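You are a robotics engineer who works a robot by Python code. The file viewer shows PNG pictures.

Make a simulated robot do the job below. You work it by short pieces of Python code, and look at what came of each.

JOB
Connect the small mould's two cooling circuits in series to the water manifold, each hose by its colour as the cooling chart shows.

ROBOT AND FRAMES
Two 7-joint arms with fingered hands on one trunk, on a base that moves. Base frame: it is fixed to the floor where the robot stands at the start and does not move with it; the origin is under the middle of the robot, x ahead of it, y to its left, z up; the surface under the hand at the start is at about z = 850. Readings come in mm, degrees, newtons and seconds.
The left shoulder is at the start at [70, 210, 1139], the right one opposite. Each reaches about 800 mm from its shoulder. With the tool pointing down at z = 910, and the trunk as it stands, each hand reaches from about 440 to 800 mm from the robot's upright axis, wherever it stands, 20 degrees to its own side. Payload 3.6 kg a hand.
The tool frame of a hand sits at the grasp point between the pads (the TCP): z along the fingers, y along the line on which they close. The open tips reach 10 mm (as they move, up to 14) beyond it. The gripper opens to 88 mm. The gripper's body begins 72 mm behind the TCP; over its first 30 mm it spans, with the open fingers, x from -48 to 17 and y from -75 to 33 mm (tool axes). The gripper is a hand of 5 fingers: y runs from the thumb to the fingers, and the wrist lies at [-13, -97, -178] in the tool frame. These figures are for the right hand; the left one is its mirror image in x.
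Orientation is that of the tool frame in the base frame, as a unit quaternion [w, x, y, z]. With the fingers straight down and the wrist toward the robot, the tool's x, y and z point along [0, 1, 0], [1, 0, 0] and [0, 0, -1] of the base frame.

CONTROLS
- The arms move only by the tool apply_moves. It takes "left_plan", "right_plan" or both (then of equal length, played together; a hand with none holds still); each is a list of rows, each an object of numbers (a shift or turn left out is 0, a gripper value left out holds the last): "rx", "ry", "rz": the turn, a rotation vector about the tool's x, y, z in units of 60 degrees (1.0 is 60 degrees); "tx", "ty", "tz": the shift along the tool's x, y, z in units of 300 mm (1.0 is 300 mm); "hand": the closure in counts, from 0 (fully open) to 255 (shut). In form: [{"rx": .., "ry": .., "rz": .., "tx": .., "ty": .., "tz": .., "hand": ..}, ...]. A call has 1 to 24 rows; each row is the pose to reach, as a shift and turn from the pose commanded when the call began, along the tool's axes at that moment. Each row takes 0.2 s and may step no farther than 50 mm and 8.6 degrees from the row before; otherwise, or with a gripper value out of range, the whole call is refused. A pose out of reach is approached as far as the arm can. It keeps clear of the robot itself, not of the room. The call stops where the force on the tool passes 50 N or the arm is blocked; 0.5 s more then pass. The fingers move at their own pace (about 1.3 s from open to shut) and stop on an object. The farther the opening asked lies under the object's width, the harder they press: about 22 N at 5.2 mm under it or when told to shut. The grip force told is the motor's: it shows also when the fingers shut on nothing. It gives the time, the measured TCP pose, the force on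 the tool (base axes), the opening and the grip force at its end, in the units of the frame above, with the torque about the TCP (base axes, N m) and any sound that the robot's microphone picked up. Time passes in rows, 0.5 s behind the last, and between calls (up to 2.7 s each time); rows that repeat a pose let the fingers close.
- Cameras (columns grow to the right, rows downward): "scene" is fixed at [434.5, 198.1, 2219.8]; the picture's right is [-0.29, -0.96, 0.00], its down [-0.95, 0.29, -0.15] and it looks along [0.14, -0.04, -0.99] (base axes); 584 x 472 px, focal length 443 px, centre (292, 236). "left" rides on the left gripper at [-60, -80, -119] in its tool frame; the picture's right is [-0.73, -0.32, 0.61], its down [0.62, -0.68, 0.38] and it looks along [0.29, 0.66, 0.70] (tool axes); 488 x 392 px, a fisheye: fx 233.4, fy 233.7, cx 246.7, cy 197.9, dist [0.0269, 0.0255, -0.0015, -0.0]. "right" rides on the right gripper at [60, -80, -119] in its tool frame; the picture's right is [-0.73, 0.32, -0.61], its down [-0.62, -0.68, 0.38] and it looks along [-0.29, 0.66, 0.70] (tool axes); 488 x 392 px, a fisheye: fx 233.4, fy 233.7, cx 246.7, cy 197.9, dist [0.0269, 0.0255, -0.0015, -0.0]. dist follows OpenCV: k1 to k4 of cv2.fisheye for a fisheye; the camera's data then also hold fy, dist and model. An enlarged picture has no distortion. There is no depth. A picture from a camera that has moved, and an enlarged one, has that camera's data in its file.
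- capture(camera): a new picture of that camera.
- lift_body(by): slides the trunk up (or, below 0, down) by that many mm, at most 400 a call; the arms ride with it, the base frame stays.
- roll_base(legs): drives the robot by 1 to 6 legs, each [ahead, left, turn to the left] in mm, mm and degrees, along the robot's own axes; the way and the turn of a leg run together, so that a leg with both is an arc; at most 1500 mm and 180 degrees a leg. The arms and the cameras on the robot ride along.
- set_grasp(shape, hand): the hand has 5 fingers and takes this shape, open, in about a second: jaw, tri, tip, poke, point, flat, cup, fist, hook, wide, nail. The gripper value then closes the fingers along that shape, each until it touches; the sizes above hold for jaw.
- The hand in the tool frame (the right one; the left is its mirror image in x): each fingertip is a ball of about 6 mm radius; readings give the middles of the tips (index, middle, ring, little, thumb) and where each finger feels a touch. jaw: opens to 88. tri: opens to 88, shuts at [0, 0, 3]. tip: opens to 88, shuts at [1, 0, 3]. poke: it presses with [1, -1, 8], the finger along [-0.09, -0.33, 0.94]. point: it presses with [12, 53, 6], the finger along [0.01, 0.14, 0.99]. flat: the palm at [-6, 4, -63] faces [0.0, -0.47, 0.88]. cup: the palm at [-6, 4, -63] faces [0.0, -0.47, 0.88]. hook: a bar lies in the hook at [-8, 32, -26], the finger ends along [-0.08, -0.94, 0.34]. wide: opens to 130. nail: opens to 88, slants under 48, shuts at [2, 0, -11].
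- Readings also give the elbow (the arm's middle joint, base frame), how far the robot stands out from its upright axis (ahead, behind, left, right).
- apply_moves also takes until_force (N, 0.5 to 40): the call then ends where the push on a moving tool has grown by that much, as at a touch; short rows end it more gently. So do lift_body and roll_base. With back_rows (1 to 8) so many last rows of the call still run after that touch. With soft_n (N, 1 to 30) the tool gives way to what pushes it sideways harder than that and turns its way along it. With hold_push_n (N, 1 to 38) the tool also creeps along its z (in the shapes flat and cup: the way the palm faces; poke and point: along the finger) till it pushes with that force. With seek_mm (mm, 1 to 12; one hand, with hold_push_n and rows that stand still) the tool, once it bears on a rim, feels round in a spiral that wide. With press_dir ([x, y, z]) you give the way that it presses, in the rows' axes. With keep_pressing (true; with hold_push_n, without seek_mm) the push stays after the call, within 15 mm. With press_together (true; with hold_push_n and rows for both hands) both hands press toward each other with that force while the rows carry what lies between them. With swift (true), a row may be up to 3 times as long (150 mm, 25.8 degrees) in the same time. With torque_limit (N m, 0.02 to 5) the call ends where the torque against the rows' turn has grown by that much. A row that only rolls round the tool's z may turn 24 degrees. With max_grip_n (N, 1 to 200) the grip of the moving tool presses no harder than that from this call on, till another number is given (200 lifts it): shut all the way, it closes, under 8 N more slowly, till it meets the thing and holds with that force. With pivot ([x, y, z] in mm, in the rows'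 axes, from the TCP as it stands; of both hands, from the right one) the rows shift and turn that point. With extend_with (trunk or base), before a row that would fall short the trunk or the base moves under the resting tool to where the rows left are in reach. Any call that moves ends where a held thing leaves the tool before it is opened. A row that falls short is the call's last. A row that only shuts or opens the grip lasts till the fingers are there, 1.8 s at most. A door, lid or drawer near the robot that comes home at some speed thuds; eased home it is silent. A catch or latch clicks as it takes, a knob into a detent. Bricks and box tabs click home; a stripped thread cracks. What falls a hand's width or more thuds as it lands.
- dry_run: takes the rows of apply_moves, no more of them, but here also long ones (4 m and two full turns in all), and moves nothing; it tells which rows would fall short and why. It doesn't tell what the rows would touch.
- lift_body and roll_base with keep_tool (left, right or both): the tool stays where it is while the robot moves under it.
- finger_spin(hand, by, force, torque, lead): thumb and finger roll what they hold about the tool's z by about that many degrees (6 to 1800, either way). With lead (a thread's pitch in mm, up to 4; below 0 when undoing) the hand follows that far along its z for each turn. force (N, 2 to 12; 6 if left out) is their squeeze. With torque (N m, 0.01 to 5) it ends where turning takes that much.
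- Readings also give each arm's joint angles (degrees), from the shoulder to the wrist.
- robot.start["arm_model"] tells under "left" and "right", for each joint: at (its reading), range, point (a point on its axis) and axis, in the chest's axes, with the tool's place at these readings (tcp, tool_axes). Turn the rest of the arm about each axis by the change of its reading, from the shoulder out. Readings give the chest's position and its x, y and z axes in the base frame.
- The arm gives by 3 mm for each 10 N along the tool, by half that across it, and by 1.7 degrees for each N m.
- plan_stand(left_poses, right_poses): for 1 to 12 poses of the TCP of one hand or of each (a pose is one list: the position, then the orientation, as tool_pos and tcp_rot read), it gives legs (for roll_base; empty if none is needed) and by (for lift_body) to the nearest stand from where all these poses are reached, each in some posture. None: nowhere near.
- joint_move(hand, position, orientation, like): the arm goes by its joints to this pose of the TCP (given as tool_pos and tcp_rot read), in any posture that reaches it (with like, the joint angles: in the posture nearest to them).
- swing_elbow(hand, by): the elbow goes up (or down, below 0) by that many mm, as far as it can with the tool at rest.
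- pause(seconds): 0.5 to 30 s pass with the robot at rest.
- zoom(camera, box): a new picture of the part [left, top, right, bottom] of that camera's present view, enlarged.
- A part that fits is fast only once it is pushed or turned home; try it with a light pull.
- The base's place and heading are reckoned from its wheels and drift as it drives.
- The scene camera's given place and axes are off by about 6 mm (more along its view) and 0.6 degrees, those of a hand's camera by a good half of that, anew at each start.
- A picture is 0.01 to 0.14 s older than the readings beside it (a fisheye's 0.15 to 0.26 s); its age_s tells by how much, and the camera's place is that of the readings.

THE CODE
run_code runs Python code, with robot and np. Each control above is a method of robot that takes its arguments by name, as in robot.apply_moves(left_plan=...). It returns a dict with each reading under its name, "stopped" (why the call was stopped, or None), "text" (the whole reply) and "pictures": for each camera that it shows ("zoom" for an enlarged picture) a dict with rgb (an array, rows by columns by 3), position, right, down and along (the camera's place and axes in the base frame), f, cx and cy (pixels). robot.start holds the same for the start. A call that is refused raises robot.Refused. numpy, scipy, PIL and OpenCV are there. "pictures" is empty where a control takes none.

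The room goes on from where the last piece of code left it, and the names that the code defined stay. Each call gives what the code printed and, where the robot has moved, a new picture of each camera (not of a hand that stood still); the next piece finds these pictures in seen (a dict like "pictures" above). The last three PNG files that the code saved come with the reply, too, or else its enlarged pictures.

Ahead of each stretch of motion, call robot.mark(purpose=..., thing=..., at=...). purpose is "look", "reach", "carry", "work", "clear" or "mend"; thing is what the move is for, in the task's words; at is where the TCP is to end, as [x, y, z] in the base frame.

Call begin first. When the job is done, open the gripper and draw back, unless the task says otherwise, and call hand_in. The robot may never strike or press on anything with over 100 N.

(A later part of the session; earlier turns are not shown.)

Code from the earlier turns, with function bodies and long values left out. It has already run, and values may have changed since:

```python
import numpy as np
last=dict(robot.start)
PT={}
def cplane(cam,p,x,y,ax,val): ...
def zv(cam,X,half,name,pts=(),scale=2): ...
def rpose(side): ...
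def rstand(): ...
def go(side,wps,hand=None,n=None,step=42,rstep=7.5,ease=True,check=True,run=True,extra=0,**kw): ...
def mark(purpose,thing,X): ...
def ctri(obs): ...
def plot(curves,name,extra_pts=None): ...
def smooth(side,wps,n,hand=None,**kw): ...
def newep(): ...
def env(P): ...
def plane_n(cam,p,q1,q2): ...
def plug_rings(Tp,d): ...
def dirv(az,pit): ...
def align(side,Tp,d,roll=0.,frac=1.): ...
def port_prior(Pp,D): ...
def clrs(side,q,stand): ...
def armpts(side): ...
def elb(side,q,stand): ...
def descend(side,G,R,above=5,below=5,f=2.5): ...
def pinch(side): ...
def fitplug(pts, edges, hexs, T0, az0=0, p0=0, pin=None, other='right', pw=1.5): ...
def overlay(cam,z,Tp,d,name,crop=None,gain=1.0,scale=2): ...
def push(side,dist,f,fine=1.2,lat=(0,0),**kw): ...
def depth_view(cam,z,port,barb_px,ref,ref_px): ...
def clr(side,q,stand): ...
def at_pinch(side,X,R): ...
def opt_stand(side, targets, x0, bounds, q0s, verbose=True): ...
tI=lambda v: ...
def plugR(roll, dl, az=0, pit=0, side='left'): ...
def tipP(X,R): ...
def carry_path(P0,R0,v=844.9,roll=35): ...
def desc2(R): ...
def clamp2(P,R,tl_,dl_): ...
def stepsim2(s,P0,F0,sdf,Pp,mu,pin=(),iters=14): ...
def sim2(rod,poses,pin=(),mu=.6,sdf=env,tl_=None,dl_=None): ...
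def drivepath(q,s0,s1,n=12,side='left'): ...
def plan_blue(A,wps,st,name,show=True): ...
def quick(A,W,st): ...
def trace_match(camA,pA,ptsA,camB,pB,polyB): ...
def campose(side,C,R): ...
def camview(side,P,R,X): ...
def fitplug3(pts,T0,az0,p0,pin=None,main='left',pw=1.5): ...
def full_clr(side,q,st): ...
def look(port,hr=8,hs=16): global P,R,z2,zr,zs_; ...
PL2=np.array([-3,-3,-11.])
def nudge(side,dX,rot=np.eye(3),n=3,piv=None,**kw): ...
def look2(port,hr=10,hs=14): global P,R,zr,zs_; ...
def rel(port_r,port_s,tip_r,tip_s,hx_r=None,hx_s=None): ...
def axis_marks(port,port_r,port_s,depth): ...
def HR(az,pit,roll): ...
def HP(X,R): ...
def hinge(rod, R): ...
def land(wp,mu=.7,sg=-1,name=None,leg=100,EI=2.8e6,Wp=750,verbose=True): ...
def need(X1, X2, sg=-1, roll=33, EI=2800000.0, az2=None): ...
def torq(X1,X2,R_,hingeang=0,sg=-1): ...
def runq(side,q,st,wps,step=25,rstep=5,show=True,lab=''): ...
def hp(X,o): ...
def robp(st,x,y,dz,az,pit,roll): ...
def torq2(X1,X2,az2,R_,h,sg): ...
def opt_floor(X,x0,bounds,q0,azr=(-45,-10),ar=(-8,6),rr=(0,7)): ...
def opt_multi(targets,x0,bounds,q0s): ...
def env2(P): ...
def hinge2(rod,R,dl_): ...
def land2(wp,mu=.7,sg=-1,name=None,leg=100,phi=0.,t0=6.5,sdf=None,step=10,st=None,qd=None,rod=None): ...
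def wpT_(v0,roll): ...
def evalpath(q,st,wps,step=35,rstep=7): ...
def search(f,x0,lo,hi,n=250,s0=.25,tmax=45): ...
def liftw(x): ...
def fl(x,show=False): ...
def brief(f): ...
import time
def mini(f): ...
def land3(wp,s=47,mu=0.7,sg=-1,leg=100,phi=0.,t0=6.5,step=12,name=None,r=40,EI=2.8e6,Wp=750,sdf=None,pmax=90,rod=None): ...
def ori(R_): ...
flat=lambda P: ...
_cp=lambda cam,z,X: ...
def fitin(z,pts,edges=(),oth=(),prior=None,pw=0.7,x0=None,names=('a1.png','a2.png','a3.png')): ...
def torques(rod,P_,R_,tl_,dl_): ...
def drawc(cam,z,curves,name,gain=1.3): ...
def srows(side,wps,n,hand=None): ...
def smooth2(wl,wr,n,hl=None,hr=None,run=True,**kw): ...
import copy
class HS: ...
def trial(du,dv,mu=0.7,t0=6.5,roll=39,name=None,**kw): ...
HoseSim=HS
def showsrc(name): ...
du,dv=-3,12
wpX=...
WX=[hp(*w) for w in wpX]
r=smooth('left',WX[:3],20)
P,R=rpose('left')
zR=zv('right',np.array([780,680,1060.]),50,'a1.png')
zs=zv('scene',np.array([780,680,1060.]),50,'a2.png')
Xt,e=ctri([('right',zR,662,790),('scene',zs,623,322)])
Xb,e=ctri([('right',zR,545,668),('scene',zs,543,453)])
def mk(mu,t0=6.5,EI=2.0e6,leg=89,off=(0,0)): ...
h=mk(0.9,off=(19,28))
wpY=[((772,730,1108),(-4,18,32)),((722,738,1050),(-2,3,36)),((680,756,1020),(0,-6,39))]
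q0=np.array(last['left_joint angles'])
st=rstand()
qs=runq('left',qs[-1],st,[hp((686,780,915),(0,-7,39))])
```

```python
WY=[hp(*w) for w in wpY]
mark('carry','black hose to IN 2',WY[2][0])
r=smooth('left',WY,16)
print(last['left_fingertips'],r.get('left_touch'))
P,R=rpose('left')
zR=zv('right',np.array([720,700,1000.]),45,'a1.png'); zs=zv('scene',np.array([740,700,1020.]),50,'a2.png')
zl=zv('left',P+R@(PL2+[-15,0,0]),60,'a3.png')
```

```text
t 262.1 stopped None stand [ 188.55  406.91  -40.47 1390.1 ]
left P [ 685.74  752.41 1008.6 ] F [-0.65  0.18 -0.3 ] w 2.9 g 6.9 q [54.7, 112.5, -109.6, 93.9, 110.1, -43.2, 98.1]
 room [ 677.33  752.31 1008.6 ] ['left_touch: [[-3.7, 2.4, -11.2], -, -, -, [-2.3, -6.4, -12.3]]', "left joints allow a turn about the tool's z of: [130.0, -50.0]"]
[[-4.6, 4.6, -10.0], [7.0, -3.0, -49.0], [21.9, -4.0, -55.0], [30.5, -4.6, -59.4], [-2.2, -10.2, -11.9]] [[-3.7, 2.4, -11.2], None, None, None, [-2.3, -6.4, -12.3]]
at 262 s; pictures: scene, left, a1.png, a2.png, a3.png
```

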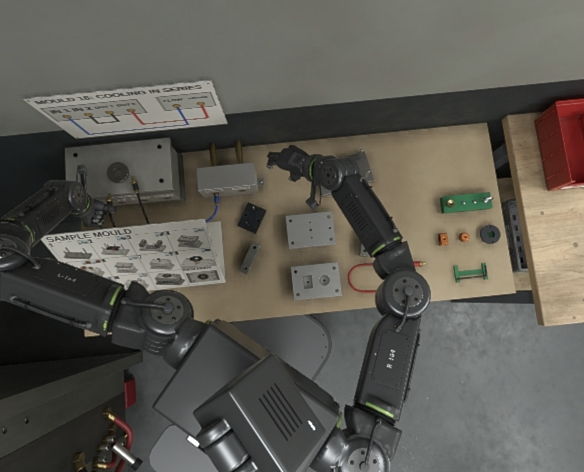

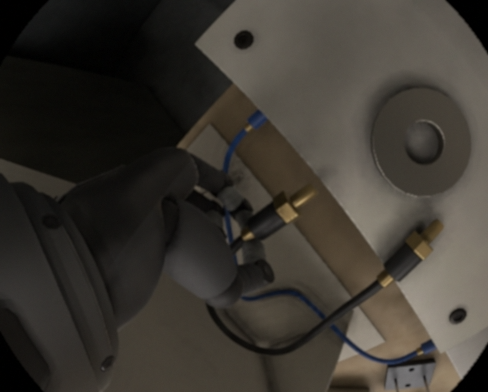

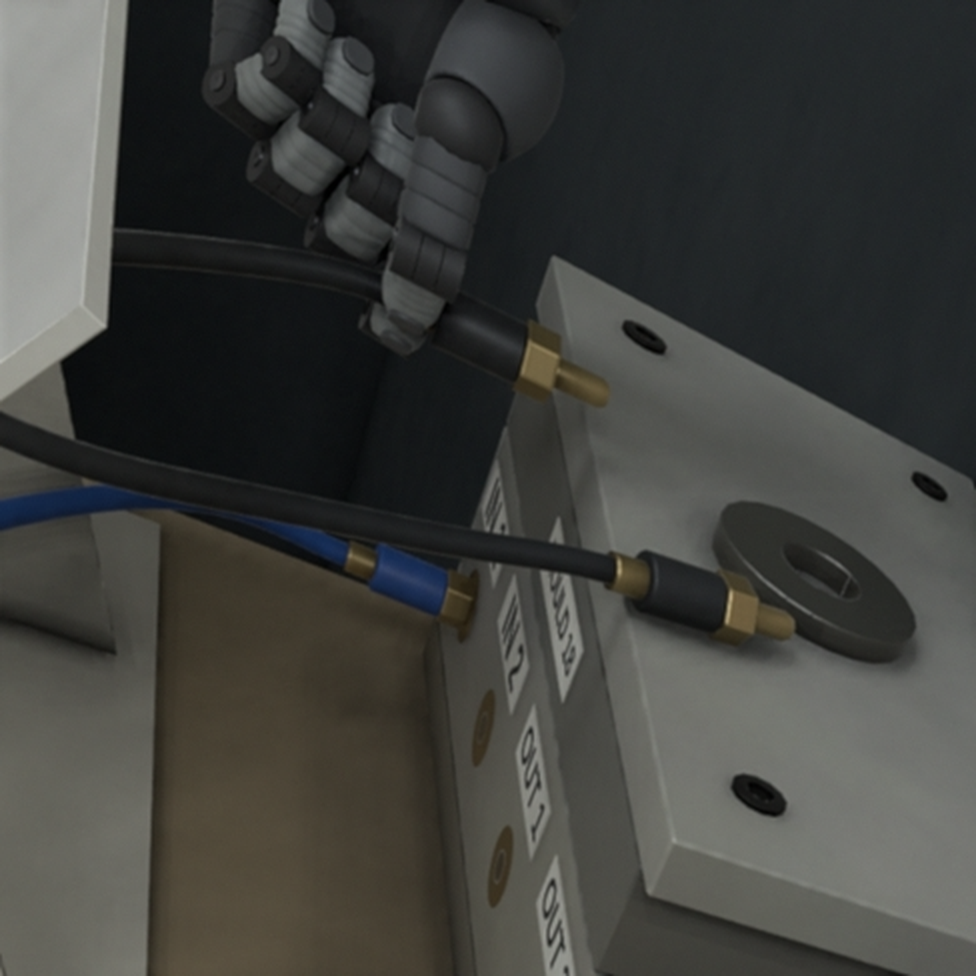

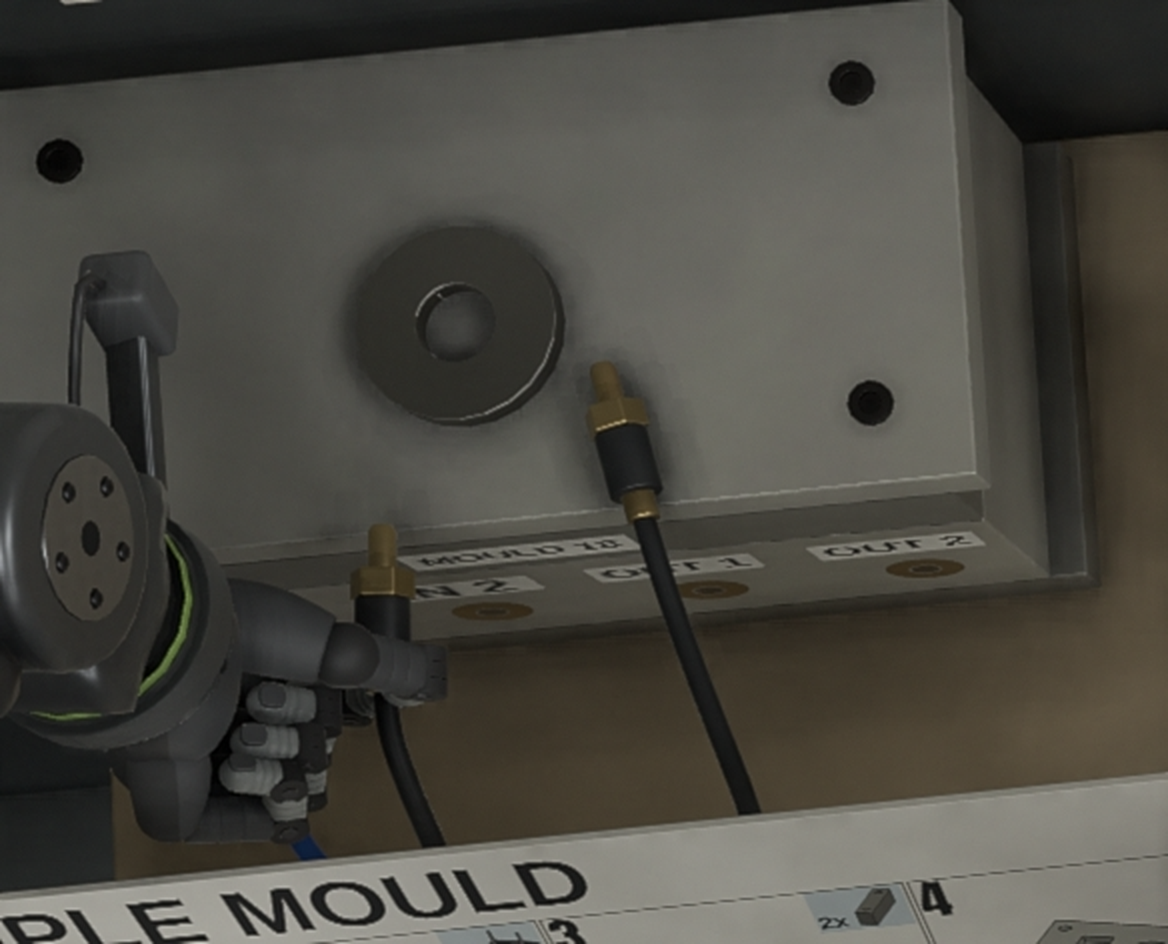

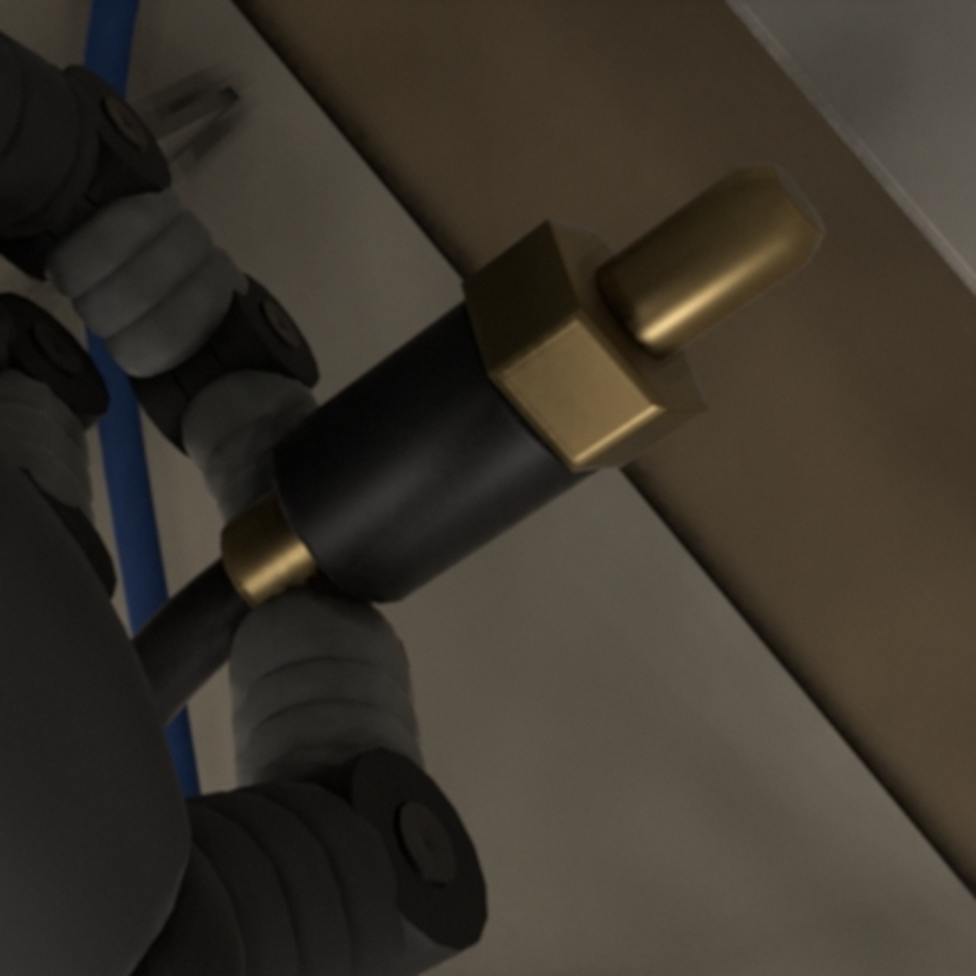

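```python
Xt,e=ctri([('right',zR,791,625),('scene',zs,602,365)]); print(Xt,e)
Xb,e=ctri([('right',zR,617,570),('scene',zs,646,516)]); print(Xb,e)
tl,dl=fitin(zl,[(0,800,200),(14,640,308)],edges=[(6,4.1,700,198),(6,4.1,765,297),(30,7.5,400,347),(30,7.5,490,535),(46,4.5,250,507)],oth=[('right',zR,[(0,606,394),(14,560,373),(42,448,325)]),('scene',zs,[(0,381,525),(14,382,570)])],prior=(-3.3,-2.5,-12),names=('a3.png','x.png','x.png'))
hs={}
for mu in (0.1,0.18,0.28):
    g=copy.deepcopy(h); g.mu=mu; g.run(wpY+[wpY[-1]]*0); [g.step(g.P,g.R) for _ in range(3)]; print(mu,g.rp(),g.Pp[-1].round()); hs[mu]=g
drawc('scene',zs,[g.Pp for g in hs.values()],'a1.png'); drawc('right',zR,[g.Pp for g in hs.values()],'a2.png')
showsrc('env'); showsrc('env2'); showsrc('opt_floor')
```

```text
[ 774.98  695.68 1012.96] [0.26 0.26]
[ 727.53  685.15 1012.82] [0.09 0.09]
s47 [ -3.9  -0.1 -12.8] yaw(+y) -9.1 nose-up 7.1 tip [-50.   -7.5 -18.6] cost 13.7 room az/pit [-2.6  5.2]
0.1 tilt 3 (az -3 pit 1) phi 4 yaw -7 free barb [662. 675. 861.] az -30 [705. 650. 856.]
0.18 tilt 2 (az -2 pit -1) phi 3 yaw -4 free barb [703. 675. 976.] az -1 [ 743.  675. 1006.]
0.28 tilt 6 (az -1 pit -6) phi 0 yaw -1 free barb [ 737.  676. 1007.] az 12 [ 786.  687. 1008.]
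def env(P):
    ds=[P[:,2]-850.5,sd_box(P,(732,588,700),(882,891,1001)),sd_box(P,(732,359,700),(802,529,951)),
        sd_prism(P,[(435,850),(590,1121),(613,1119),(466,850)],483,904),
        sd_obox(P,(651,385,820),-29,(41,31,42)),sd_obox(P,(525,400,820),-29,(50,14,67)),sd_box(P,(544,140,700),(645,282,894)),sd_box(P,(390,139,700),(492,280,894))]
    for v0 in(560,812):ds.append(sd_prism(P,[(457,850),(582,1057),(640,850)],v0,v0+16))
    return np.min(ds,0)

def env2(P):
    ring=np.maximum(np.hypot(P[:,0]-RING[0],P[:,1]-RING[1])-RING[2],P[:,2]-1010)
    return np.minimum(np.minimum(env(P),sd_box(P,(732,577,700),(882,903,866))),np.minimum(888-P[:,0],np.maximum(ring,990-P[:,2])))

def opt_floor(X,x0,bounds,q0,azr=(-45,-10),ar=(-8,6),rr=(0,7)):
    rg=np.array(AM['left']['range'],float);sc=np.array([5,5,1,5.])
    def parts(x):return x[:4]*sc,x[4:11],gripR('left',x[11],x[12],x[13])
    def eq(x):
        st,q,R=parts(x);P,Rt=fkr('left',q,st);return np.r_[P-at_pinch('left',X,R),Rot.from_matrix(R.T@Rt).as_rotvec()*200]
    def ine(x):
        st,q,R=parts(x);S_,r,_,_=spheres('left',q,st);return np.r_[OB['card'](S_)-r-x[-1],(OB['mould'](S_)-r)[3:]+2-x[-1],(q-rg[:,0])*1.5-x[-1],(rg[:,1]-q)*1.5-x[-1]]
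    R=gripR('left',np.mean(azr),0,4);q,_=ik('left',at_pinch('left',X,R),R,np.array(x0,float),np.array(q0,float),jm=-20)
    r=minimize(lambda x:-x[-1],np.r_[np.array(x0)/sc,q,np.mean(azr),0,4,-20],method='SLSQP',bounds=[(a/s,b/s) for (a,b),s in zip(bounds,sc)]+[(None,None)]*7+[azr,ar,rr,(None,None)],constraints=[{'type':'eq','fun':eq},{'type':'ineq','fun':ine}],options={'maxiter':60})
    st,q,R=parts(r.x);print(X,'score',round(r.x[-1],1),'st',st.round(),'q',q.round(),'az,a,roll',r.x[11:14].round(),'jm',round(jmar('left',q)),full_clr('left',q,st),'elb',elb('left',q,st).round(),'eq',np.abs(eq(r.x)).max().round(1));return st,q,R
at 262 s; pictures: x.png, a1.png, a2.png
```

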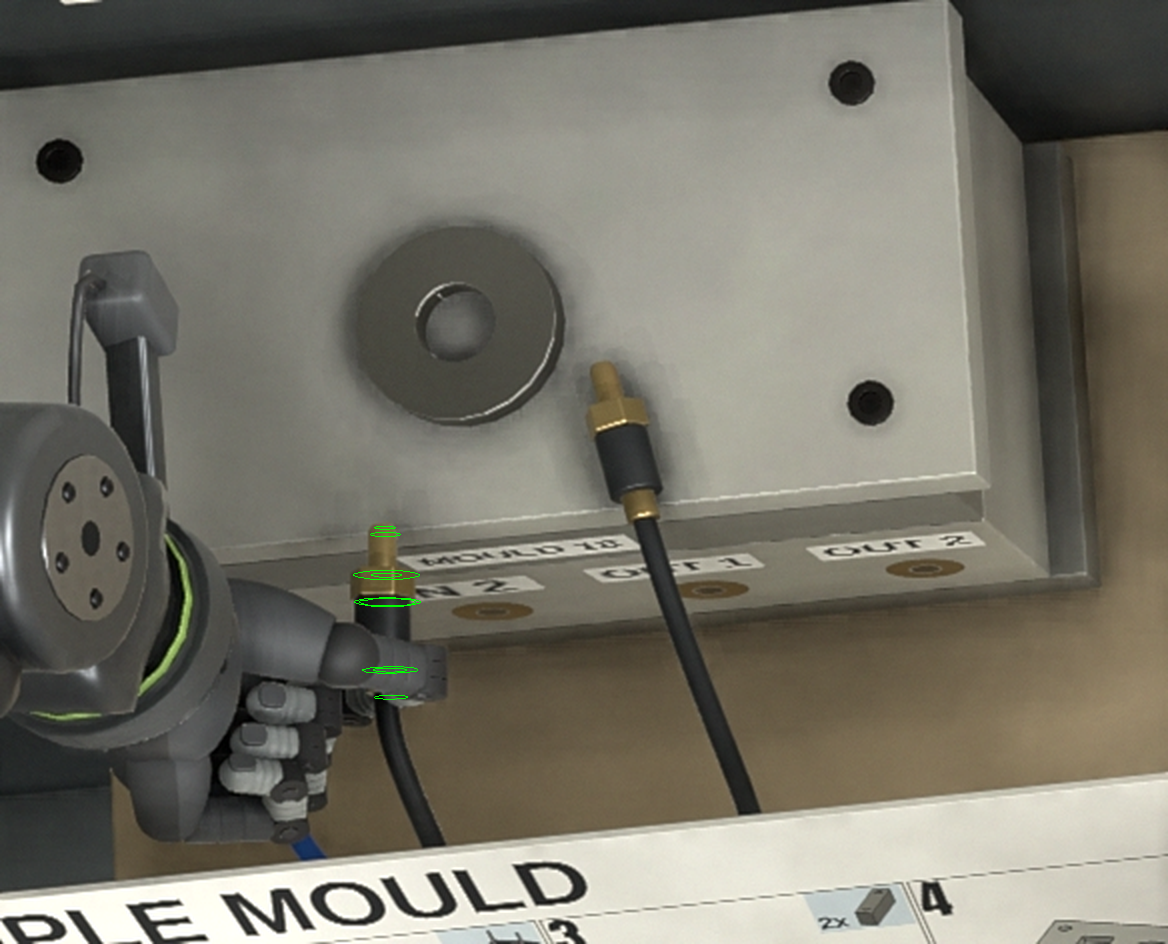

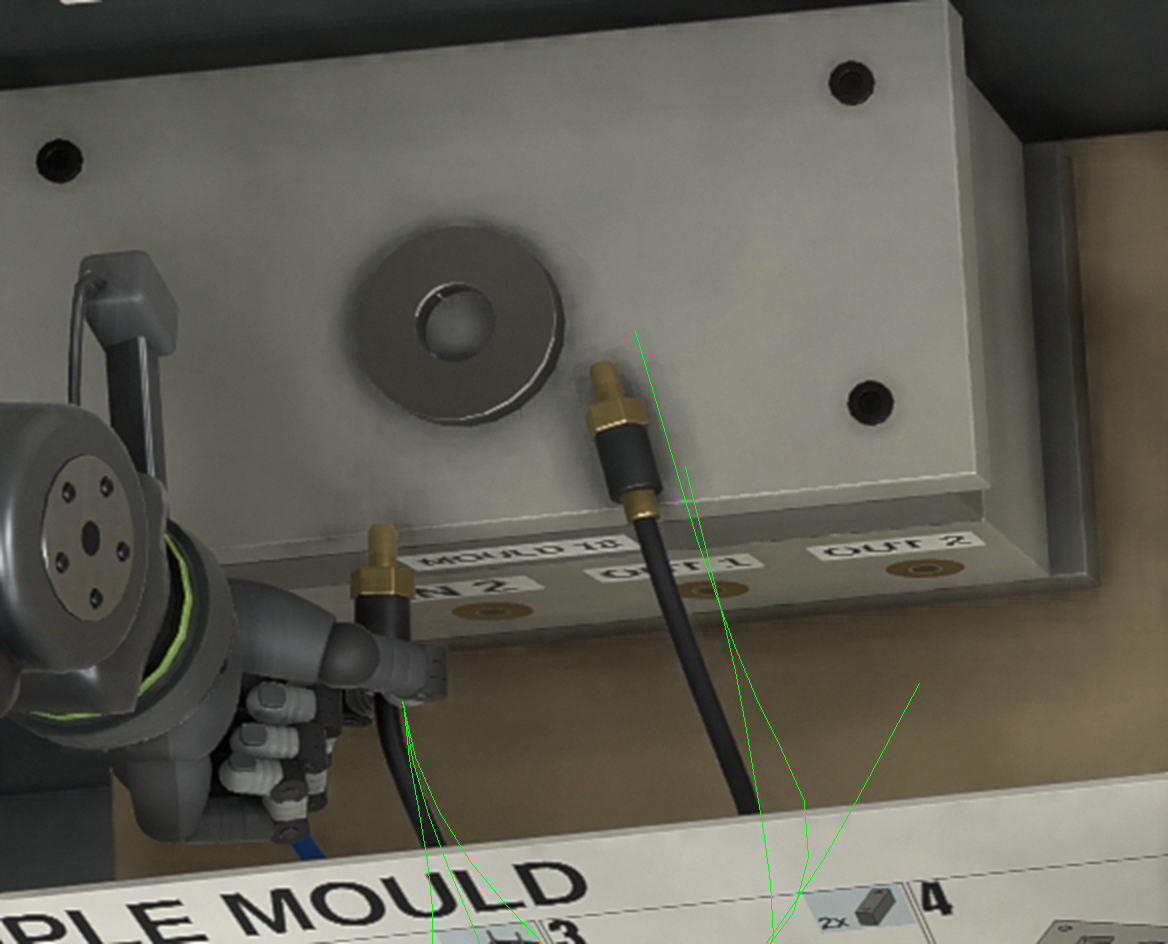

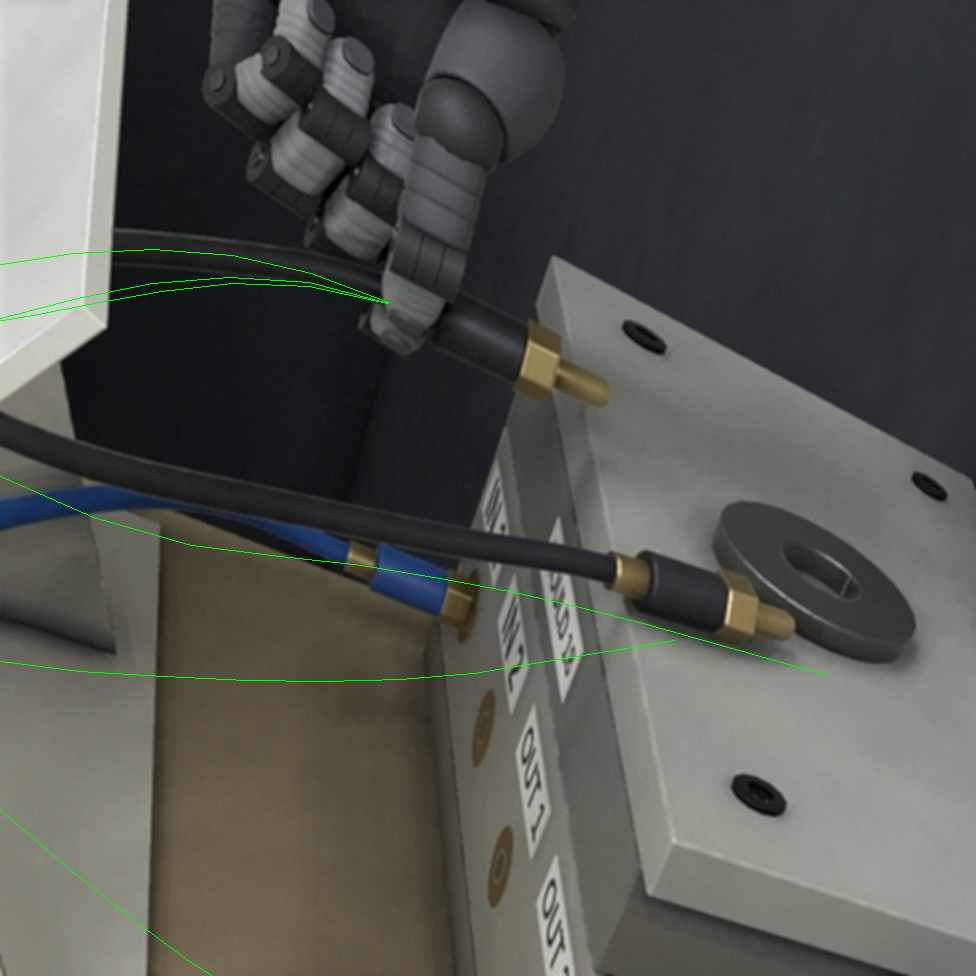

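```python
qF=np.array([45,90,-90,100,45,-70,150.])
bounds=[(100,232),(330,565),(-65,-10),(1200,1400)]
t=time.time()
FL={}
for u in (650,665,680,695):
    for v in (640,670,700):
        FL[u,v]=opt_floor(np.array([u,v,857.]),(190,475,-48,1330),bounds,qF,azr=(-50,0),ar=(-14,8),rr=(-5,12))
        if time.time()-t>50: break
```

```text
[650. 640. 857.] score 15.5 st [ 168.  417.  -65. 1347.] q [  23.   92. -112.   98.   67.  -31.  162.] az,a,roll [-11. -14.  11.] jm 10 (15, 13, 25) elb [ 665.  580. 1329.] eq 0.1
[650. 670. 857.] score 14.2 st [ 231.  532.  -48. 1320.] q [ 35.  82. -97. 118.  51. -72. 163.] az,a,roll [-23. -14.  12.] jm 9 (14, 12, 25) elb [ 684.  792. 1260.] eq 0.0
[650. 700. 857.] score 13.3 st [ 231.  553.  -50. 1320.] q [ 35.  84. -99. 119.  50. -69. 163.] az,a,roll [-24. -14.  12.] jm 9 (13, 11, 25) elb [ 687.  811. 1269.] eq 0.0
[665. 640. 857.] score 19.5 st [ 223.  480.  -49. 1336.] q [ 34.  84. -98. 112.  53. -65. 159.] az,a,roll [-21. -14.  12.] jm 13 (19, 17, 27) elb [ 678.  738. 1281.] eq 0.0
[665. 670. 857.] score 18.7 st [ 232.  506.  -53. 1340.] q [  31.   85. -102.  115.   44.  -62.  160.] az,a,roll [-32. -14.  12.] jm 12 (19, 17, 25) elb [ 697.  745. 1292.] eq 0.0
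[665. 700. 857.] score 16.7 st [ 232.  548.  -55. 1338.] q [  31.   86. -103.  116.   42.  -61.  161.] az,a,roll [-34. -14.  12.] jm 11 (17, 15, 25) elb [ 706.  770. 1293.] eq 0.0
[680. 640. 857.] score 18.4 st [ 226.  472.  -44. 1330.] q [ 36.  81. -95. 112.  50. -68. 160.] az,a,roll [-20.  -9.  12.] jm 12 (18, 16, 27) elb [ 658.  764. 1267.] eq 0.0
[680. 670. 857.] score 15.1 st [ 230.  463.  -50. 1334.] q [  32.   84. -101.  111.   47.  -70.  162.] az,a,roll [-25. -14.   2.] jm 10 (15, 13, 25) elb [ 685.  721. 1281.] eq 0.0
[680. 700. 857.] score 12.5 st [ 227.  483.  -50. 1330.] q [  31.   85. -103.  113.   38.  -73.  164.] az,a,roll [-32. -12.  -1.] jm 8 (13, 11, 9) elb [ 682.  741. 1277.] eq 0.0
[695. 640. 857.] score 16.8 st [ 128.  330.  -63. 1338.] q [  21.   88. -112.   79.   77.  -39.  161.] az,a,roll [-2. -4. -5.] jm 11 (17, 14, 10) elb [ 622.  498. 1298.] eq 0.5
[695. 670. 857.] score 11.3 st [ 189.  428.  -48. 1319.] q [ 34.  85. -98. 103.  50. -73. 164.] az,a,roll [-14.  -6.  -5.] jm 8 (11, 9, 27) elb [ 637.  699. 1271.] eq 0.0
[695. 700. 857.] score 4.3 st [ 214.  492.  -48. 1322.] q [  33.   83. -100.  112.   36.  -78.  169.] az,a,roll [-27.  -4.  -5.] jm 3 (4, 2, 9) elb [ 663.  758. 1262.] eq 0.0
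at 262 s; pictures: none, as the robot has not moved
```

```python
h=mk(0.9,off=(19,28)); h.mu=0.26; h.run(wpY); print(h.rp(),h.Pp[-1].round())
for mu in (0.2,0.26,0.35):
    g=copy.deepcopy(h); g.mu=mu; g.out=[]
    for w in [((680,764,990),(0,-6,39)),((680,770,960),(0,-7,39)),((681,774,930),(0,-7,39)),((682,774,899),(0,-7,39))]:
        g.run([w],step=8); [g.step(g.P,g.R) for _ in range(3)]; print(mu,w[0],g.rp(),g.Pp[-1].round())
    g.insert(PT['IN2']); [g.step(g.P,g.R,True) for _ in range(6)]; print('  inserted',g.Pp[-2:].round())
    if mu==0.26: plot(g.out[::4]+[g.out[-1]],'a1.png')
```

```text
tilt 1 (az 0 pit 1) phi 5 yaw -4 free barb [717. 682. 977.] az 6 [ 758.  686. 1006.]
0.2 (680, 764, 990) tilt 1 (az 0 pit 1) phi 5 yaw -4 free barb [705. 683. 971.] az 4 [ 741.  686. 1006.]
0.2 (680, 770, 960) tilt 2 (az -2 pit 1) phi 5 yaw -6 free barb [674. 690. 857.] az -16 [722. 676. 857.]
0.2 (681, 774, 930) tilt 2 (az -2 pit 1) phi 5 yaw -6 free barb [672. 688. 857.] az -12 [721. 677. 857.]
0.2 (682, 774, 899) tilt 1 (az -1 pit 1) phi 5 yaw -6 free barb [671. 686. 857.] az -10 [721. 678. 857.]
  inserted [[674. 686. 857.]
 [722. 674. 857.]]
0.26 (680, 764, 990) tilt 1 (az 0 pit 1) phi 5 yaw -4 free barb [714. 683. 972.] az 5 [ 750.  686. 1006.]
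0.26 (680, 770, 960) tilt 1 (az 1 pit -1) phi 5 yaw -3 free barb [709. 683. 969.] az 6 [ 742.  686. 1006.]
0.26 (681, 774, 930) tilt 2 (az 1 pit -1) phi 5 yaw -3 free barb [703. 683. 966.] az 7 [ 734.  687. 1006.]
0.26 (682, 774, 899) tilt 0 (az -0 pit 0) phi 5 yaw -5 free barb [674. 685. 857.] az -8 [724. 678. 857.]
  inserted [[676. 686. 857.]
 [725. 675. 857.]]
0.35 (680, 764, 990) tilt 1 (az 0 pit 1) phi 5 yaw -4 free barb [717. 683. 973.] az 6 [ 754.  686. 1006.]
0.35 (680, 770, 960) tilt 2 (az 1 pit -1) phi 5 yaw -2 free barb [715. 683. 970.] az 7 [ 749.  687. 1006.]
0.35 (681, 774, 930) tilt 3 (az 2 pit -2) phi 5 yaw -2 free barb [713. 683. 967.] az 7 [ 744.  687. 1006.]
0.35 (682, 774, 899) tilt 3 (az 2 pit -2) phi 5 yaw -1 free barb [710. 682. 965.] az 9 [ 740.  687. 1005.]
  inserted [[ 706.  684.  964.]
 [ 734.  687. 1005.]]
at 262 s; pictures: a1.png
```

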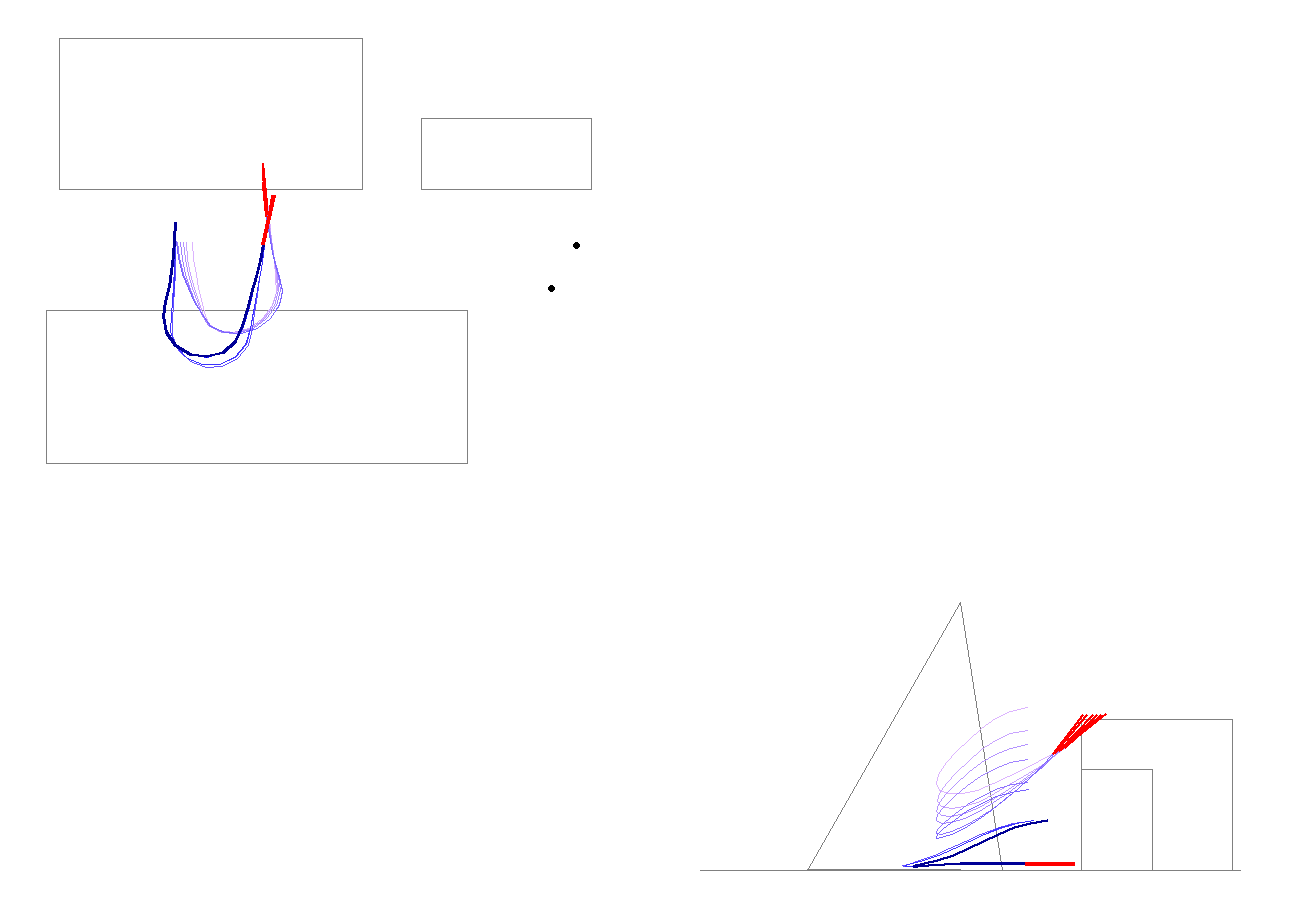

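```python
Xh,e=ctri([('right',zR,606,394),('scene',zs,381,525)]); print('tip',Xh,e,'model',P+R@tl)
print('edge',cplane('scene',zs,381/2,533/2,2,1003))
q0=np.array(last['left_joint angles']); st=rstand(); print(st)
Rin=HR(2,-8,39)
print((Rin@dl), np.degrees([np.arctan2((Rin@dl)[1],(Rin@dl)[0]),np.arcsin((Rin@dl)[2])]))
wd=[hp((679,763,985),(1,-7,39)),hp((679,771,940),(2,-8,39)),hp((680,773,905),(2,-8,39))]
qs=runq('left',q0,st,wd)
qs2=runq('left',qs[-1],st,[hp((700,774.5,899.5),(2,-8,39))])
go('left',wd,run=False)
```

```text
tip [ 729.87  759.36 1022.83] [0.11 0.11] model [ 729.04  758.11 1022.5 ]
edge [ 733.22  767.44 1003.  ]
[ 181.41  404.99  -40.26 1390.1 ]
[ 1.   -0.01  0.06] [-0.53  3.26]
 jm 8 card 2 mould 19 wall 112 err 0.0 q [  59.   89. -139.   72.  148.  -29.   74.]
 jm 7 card 20 mould 4 wall 92 err 0.0 q [  58.   84. -140.   65.  156.  -32.   68.]
3 every row is in reach
at 262 s; pictures: scene
```

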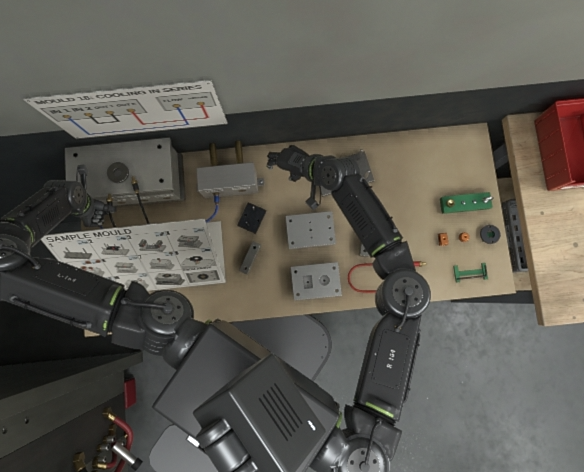

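```python
wd=[hp((679,763,985),(1,-7,39)),hp((679,771,940),(2,-8.5,39)),hp((680,773,905),(2,-9,39))]
mark('carry','black hose to IN 2',wd[-1][0])
r=smooth('left',wd,18,until_force=3.5)
print(last['left_fingertips'],r.get('left_touch'))
P,R=rpose('left')
zR=zv('right',np.array([690,720,900.]),30,'a1.png'); zs=zv('scene',np.array([700,720,900.]),35,'a2.png')
zl=zv('left',P+R@(PL2+[-15,0,0]),60,'a3.png')
```

```text
t 267.7 stopped None stand [ 188.88  406.77  -40.47 1390.1 ]
left P [683.22 767.81 896.7 ] F [ 1.04 -0.61 -0.2 ] w 2.9 g 6.7 q [55.7, 88.9, -135.0, 70.6, 148.2, -30.8, 73.0]
 room [674.75 767.71 896.7 ] ['left_touch: [[-4.0, 2.1, -12.3], -, -, -, [-2.7, -6.5, -13.1]]', "left joints allow a turn about the tool's z of: [10.0, -40.0]", 'heard: thud']
[[-4.6, 4.6, -10.0], [7.0, -3.0, -49.0], [21.9, -4.0, -55.0], [30.5, -4.6, -59.4], [-2.2, -10.2, -11.9]] [[-4.0, 2.1, -12.3], None, None, None, [-2.7, -6.5, -13.1]]
at 268 s; pictures: scene, left, a1.png, a2.png, a3.png
```

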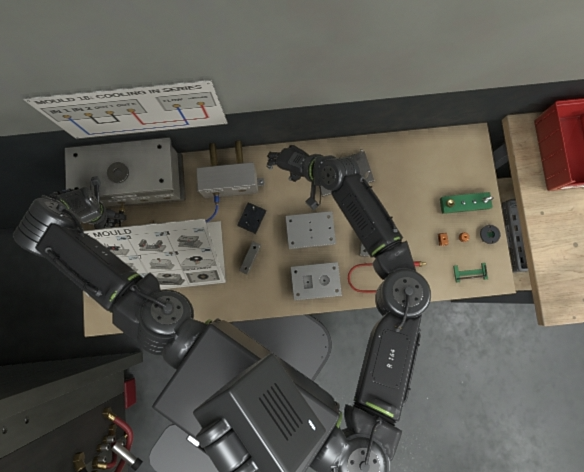

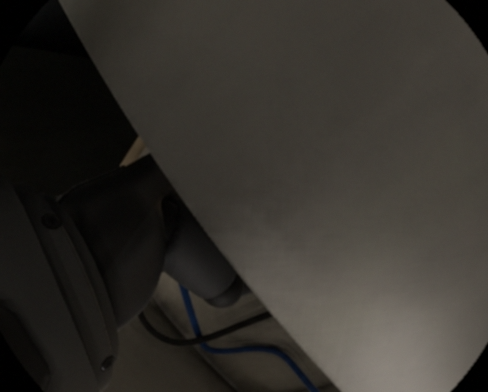

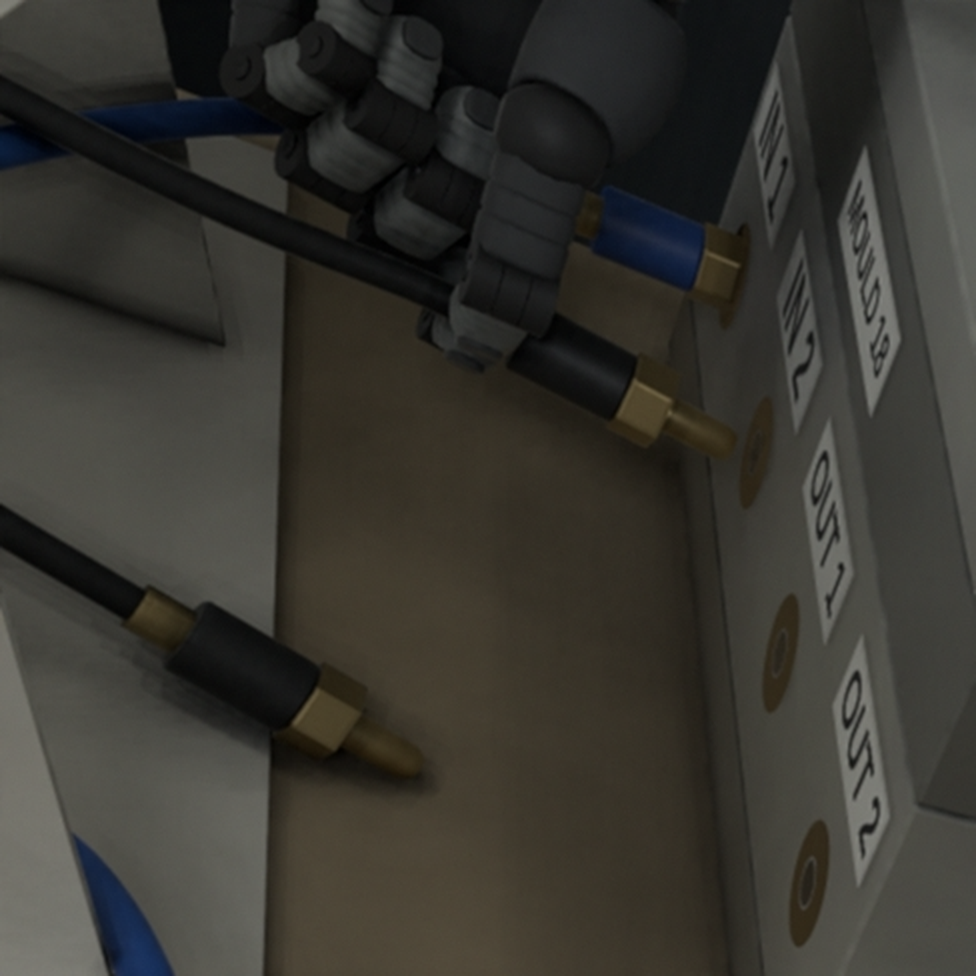

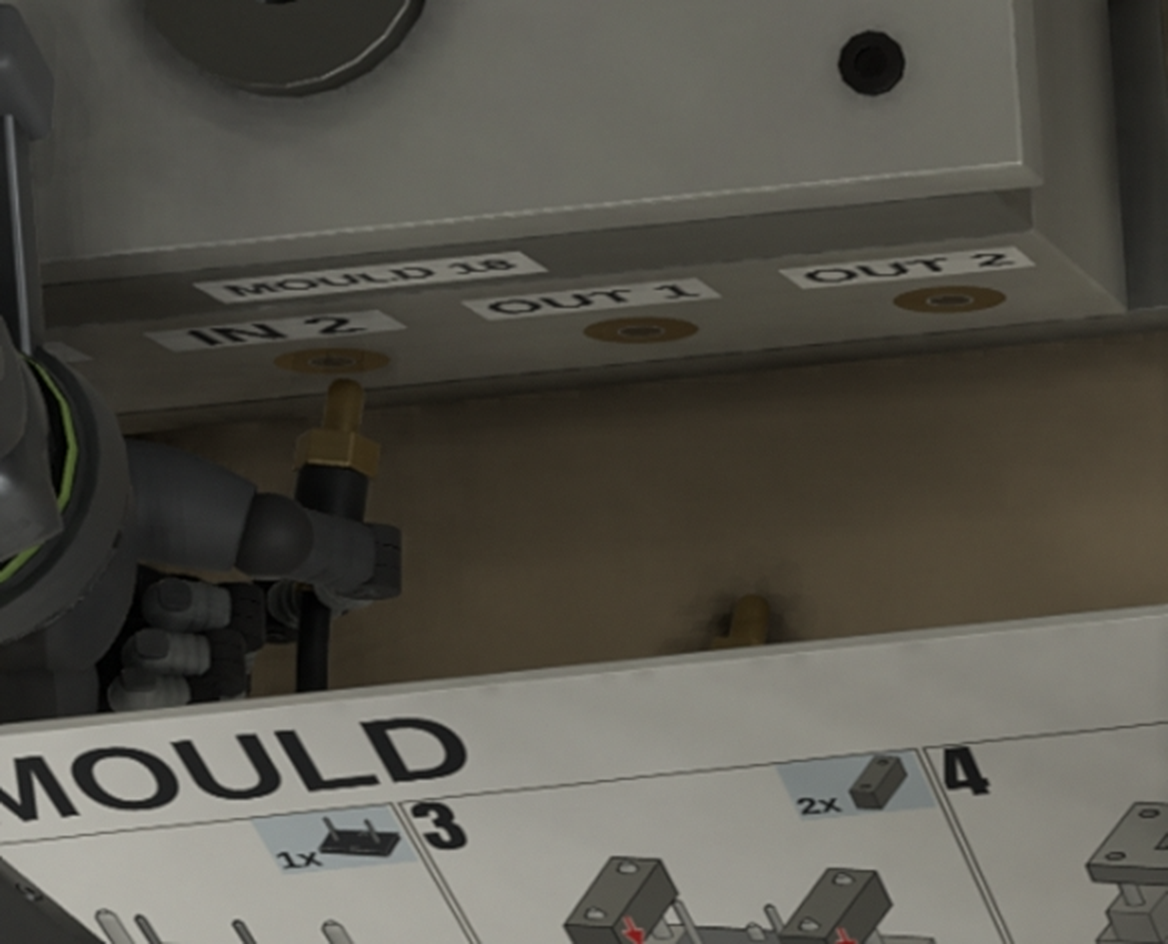

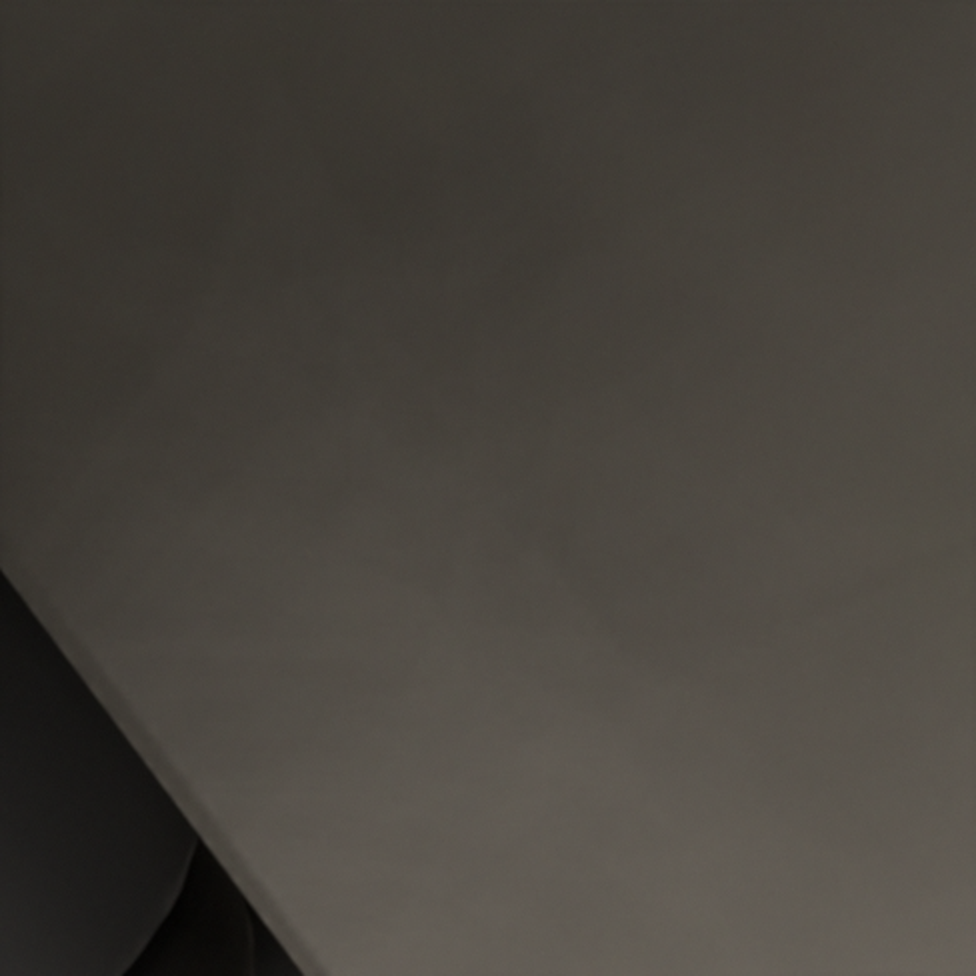

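```python
Xt,e=ctri([('right',zR,420,768),('scene',zs,752,598)]); print('kr tip',Xt,e)
for zz in (859,862,865): print(cplane('right',zR,138/2,604/2,2,zz), cplane('right',zR,420/2,768/2,2,zz))
print('plate edge',cplane('right',zR,270/2,800/2,2,853),cplane('right',zR,287/2,200/2,2,853))
look2('IN2')
```

```text
kr tip [678.29 696.9  854.16] [0.31 0.31]
[631.83 718.26 859.  ] [677.04 690.9  859.  ]
[631.6  714.38 862.  ] [676.45 687.23 862.  ]
[631.37 710.5  865.  ] [675.86 683.57 865.  ]
plate edge [653.96 678.07 853.  ] [653.68 888.03 853.  ]
at 268 s; pictures: a2.png, a3.png
```

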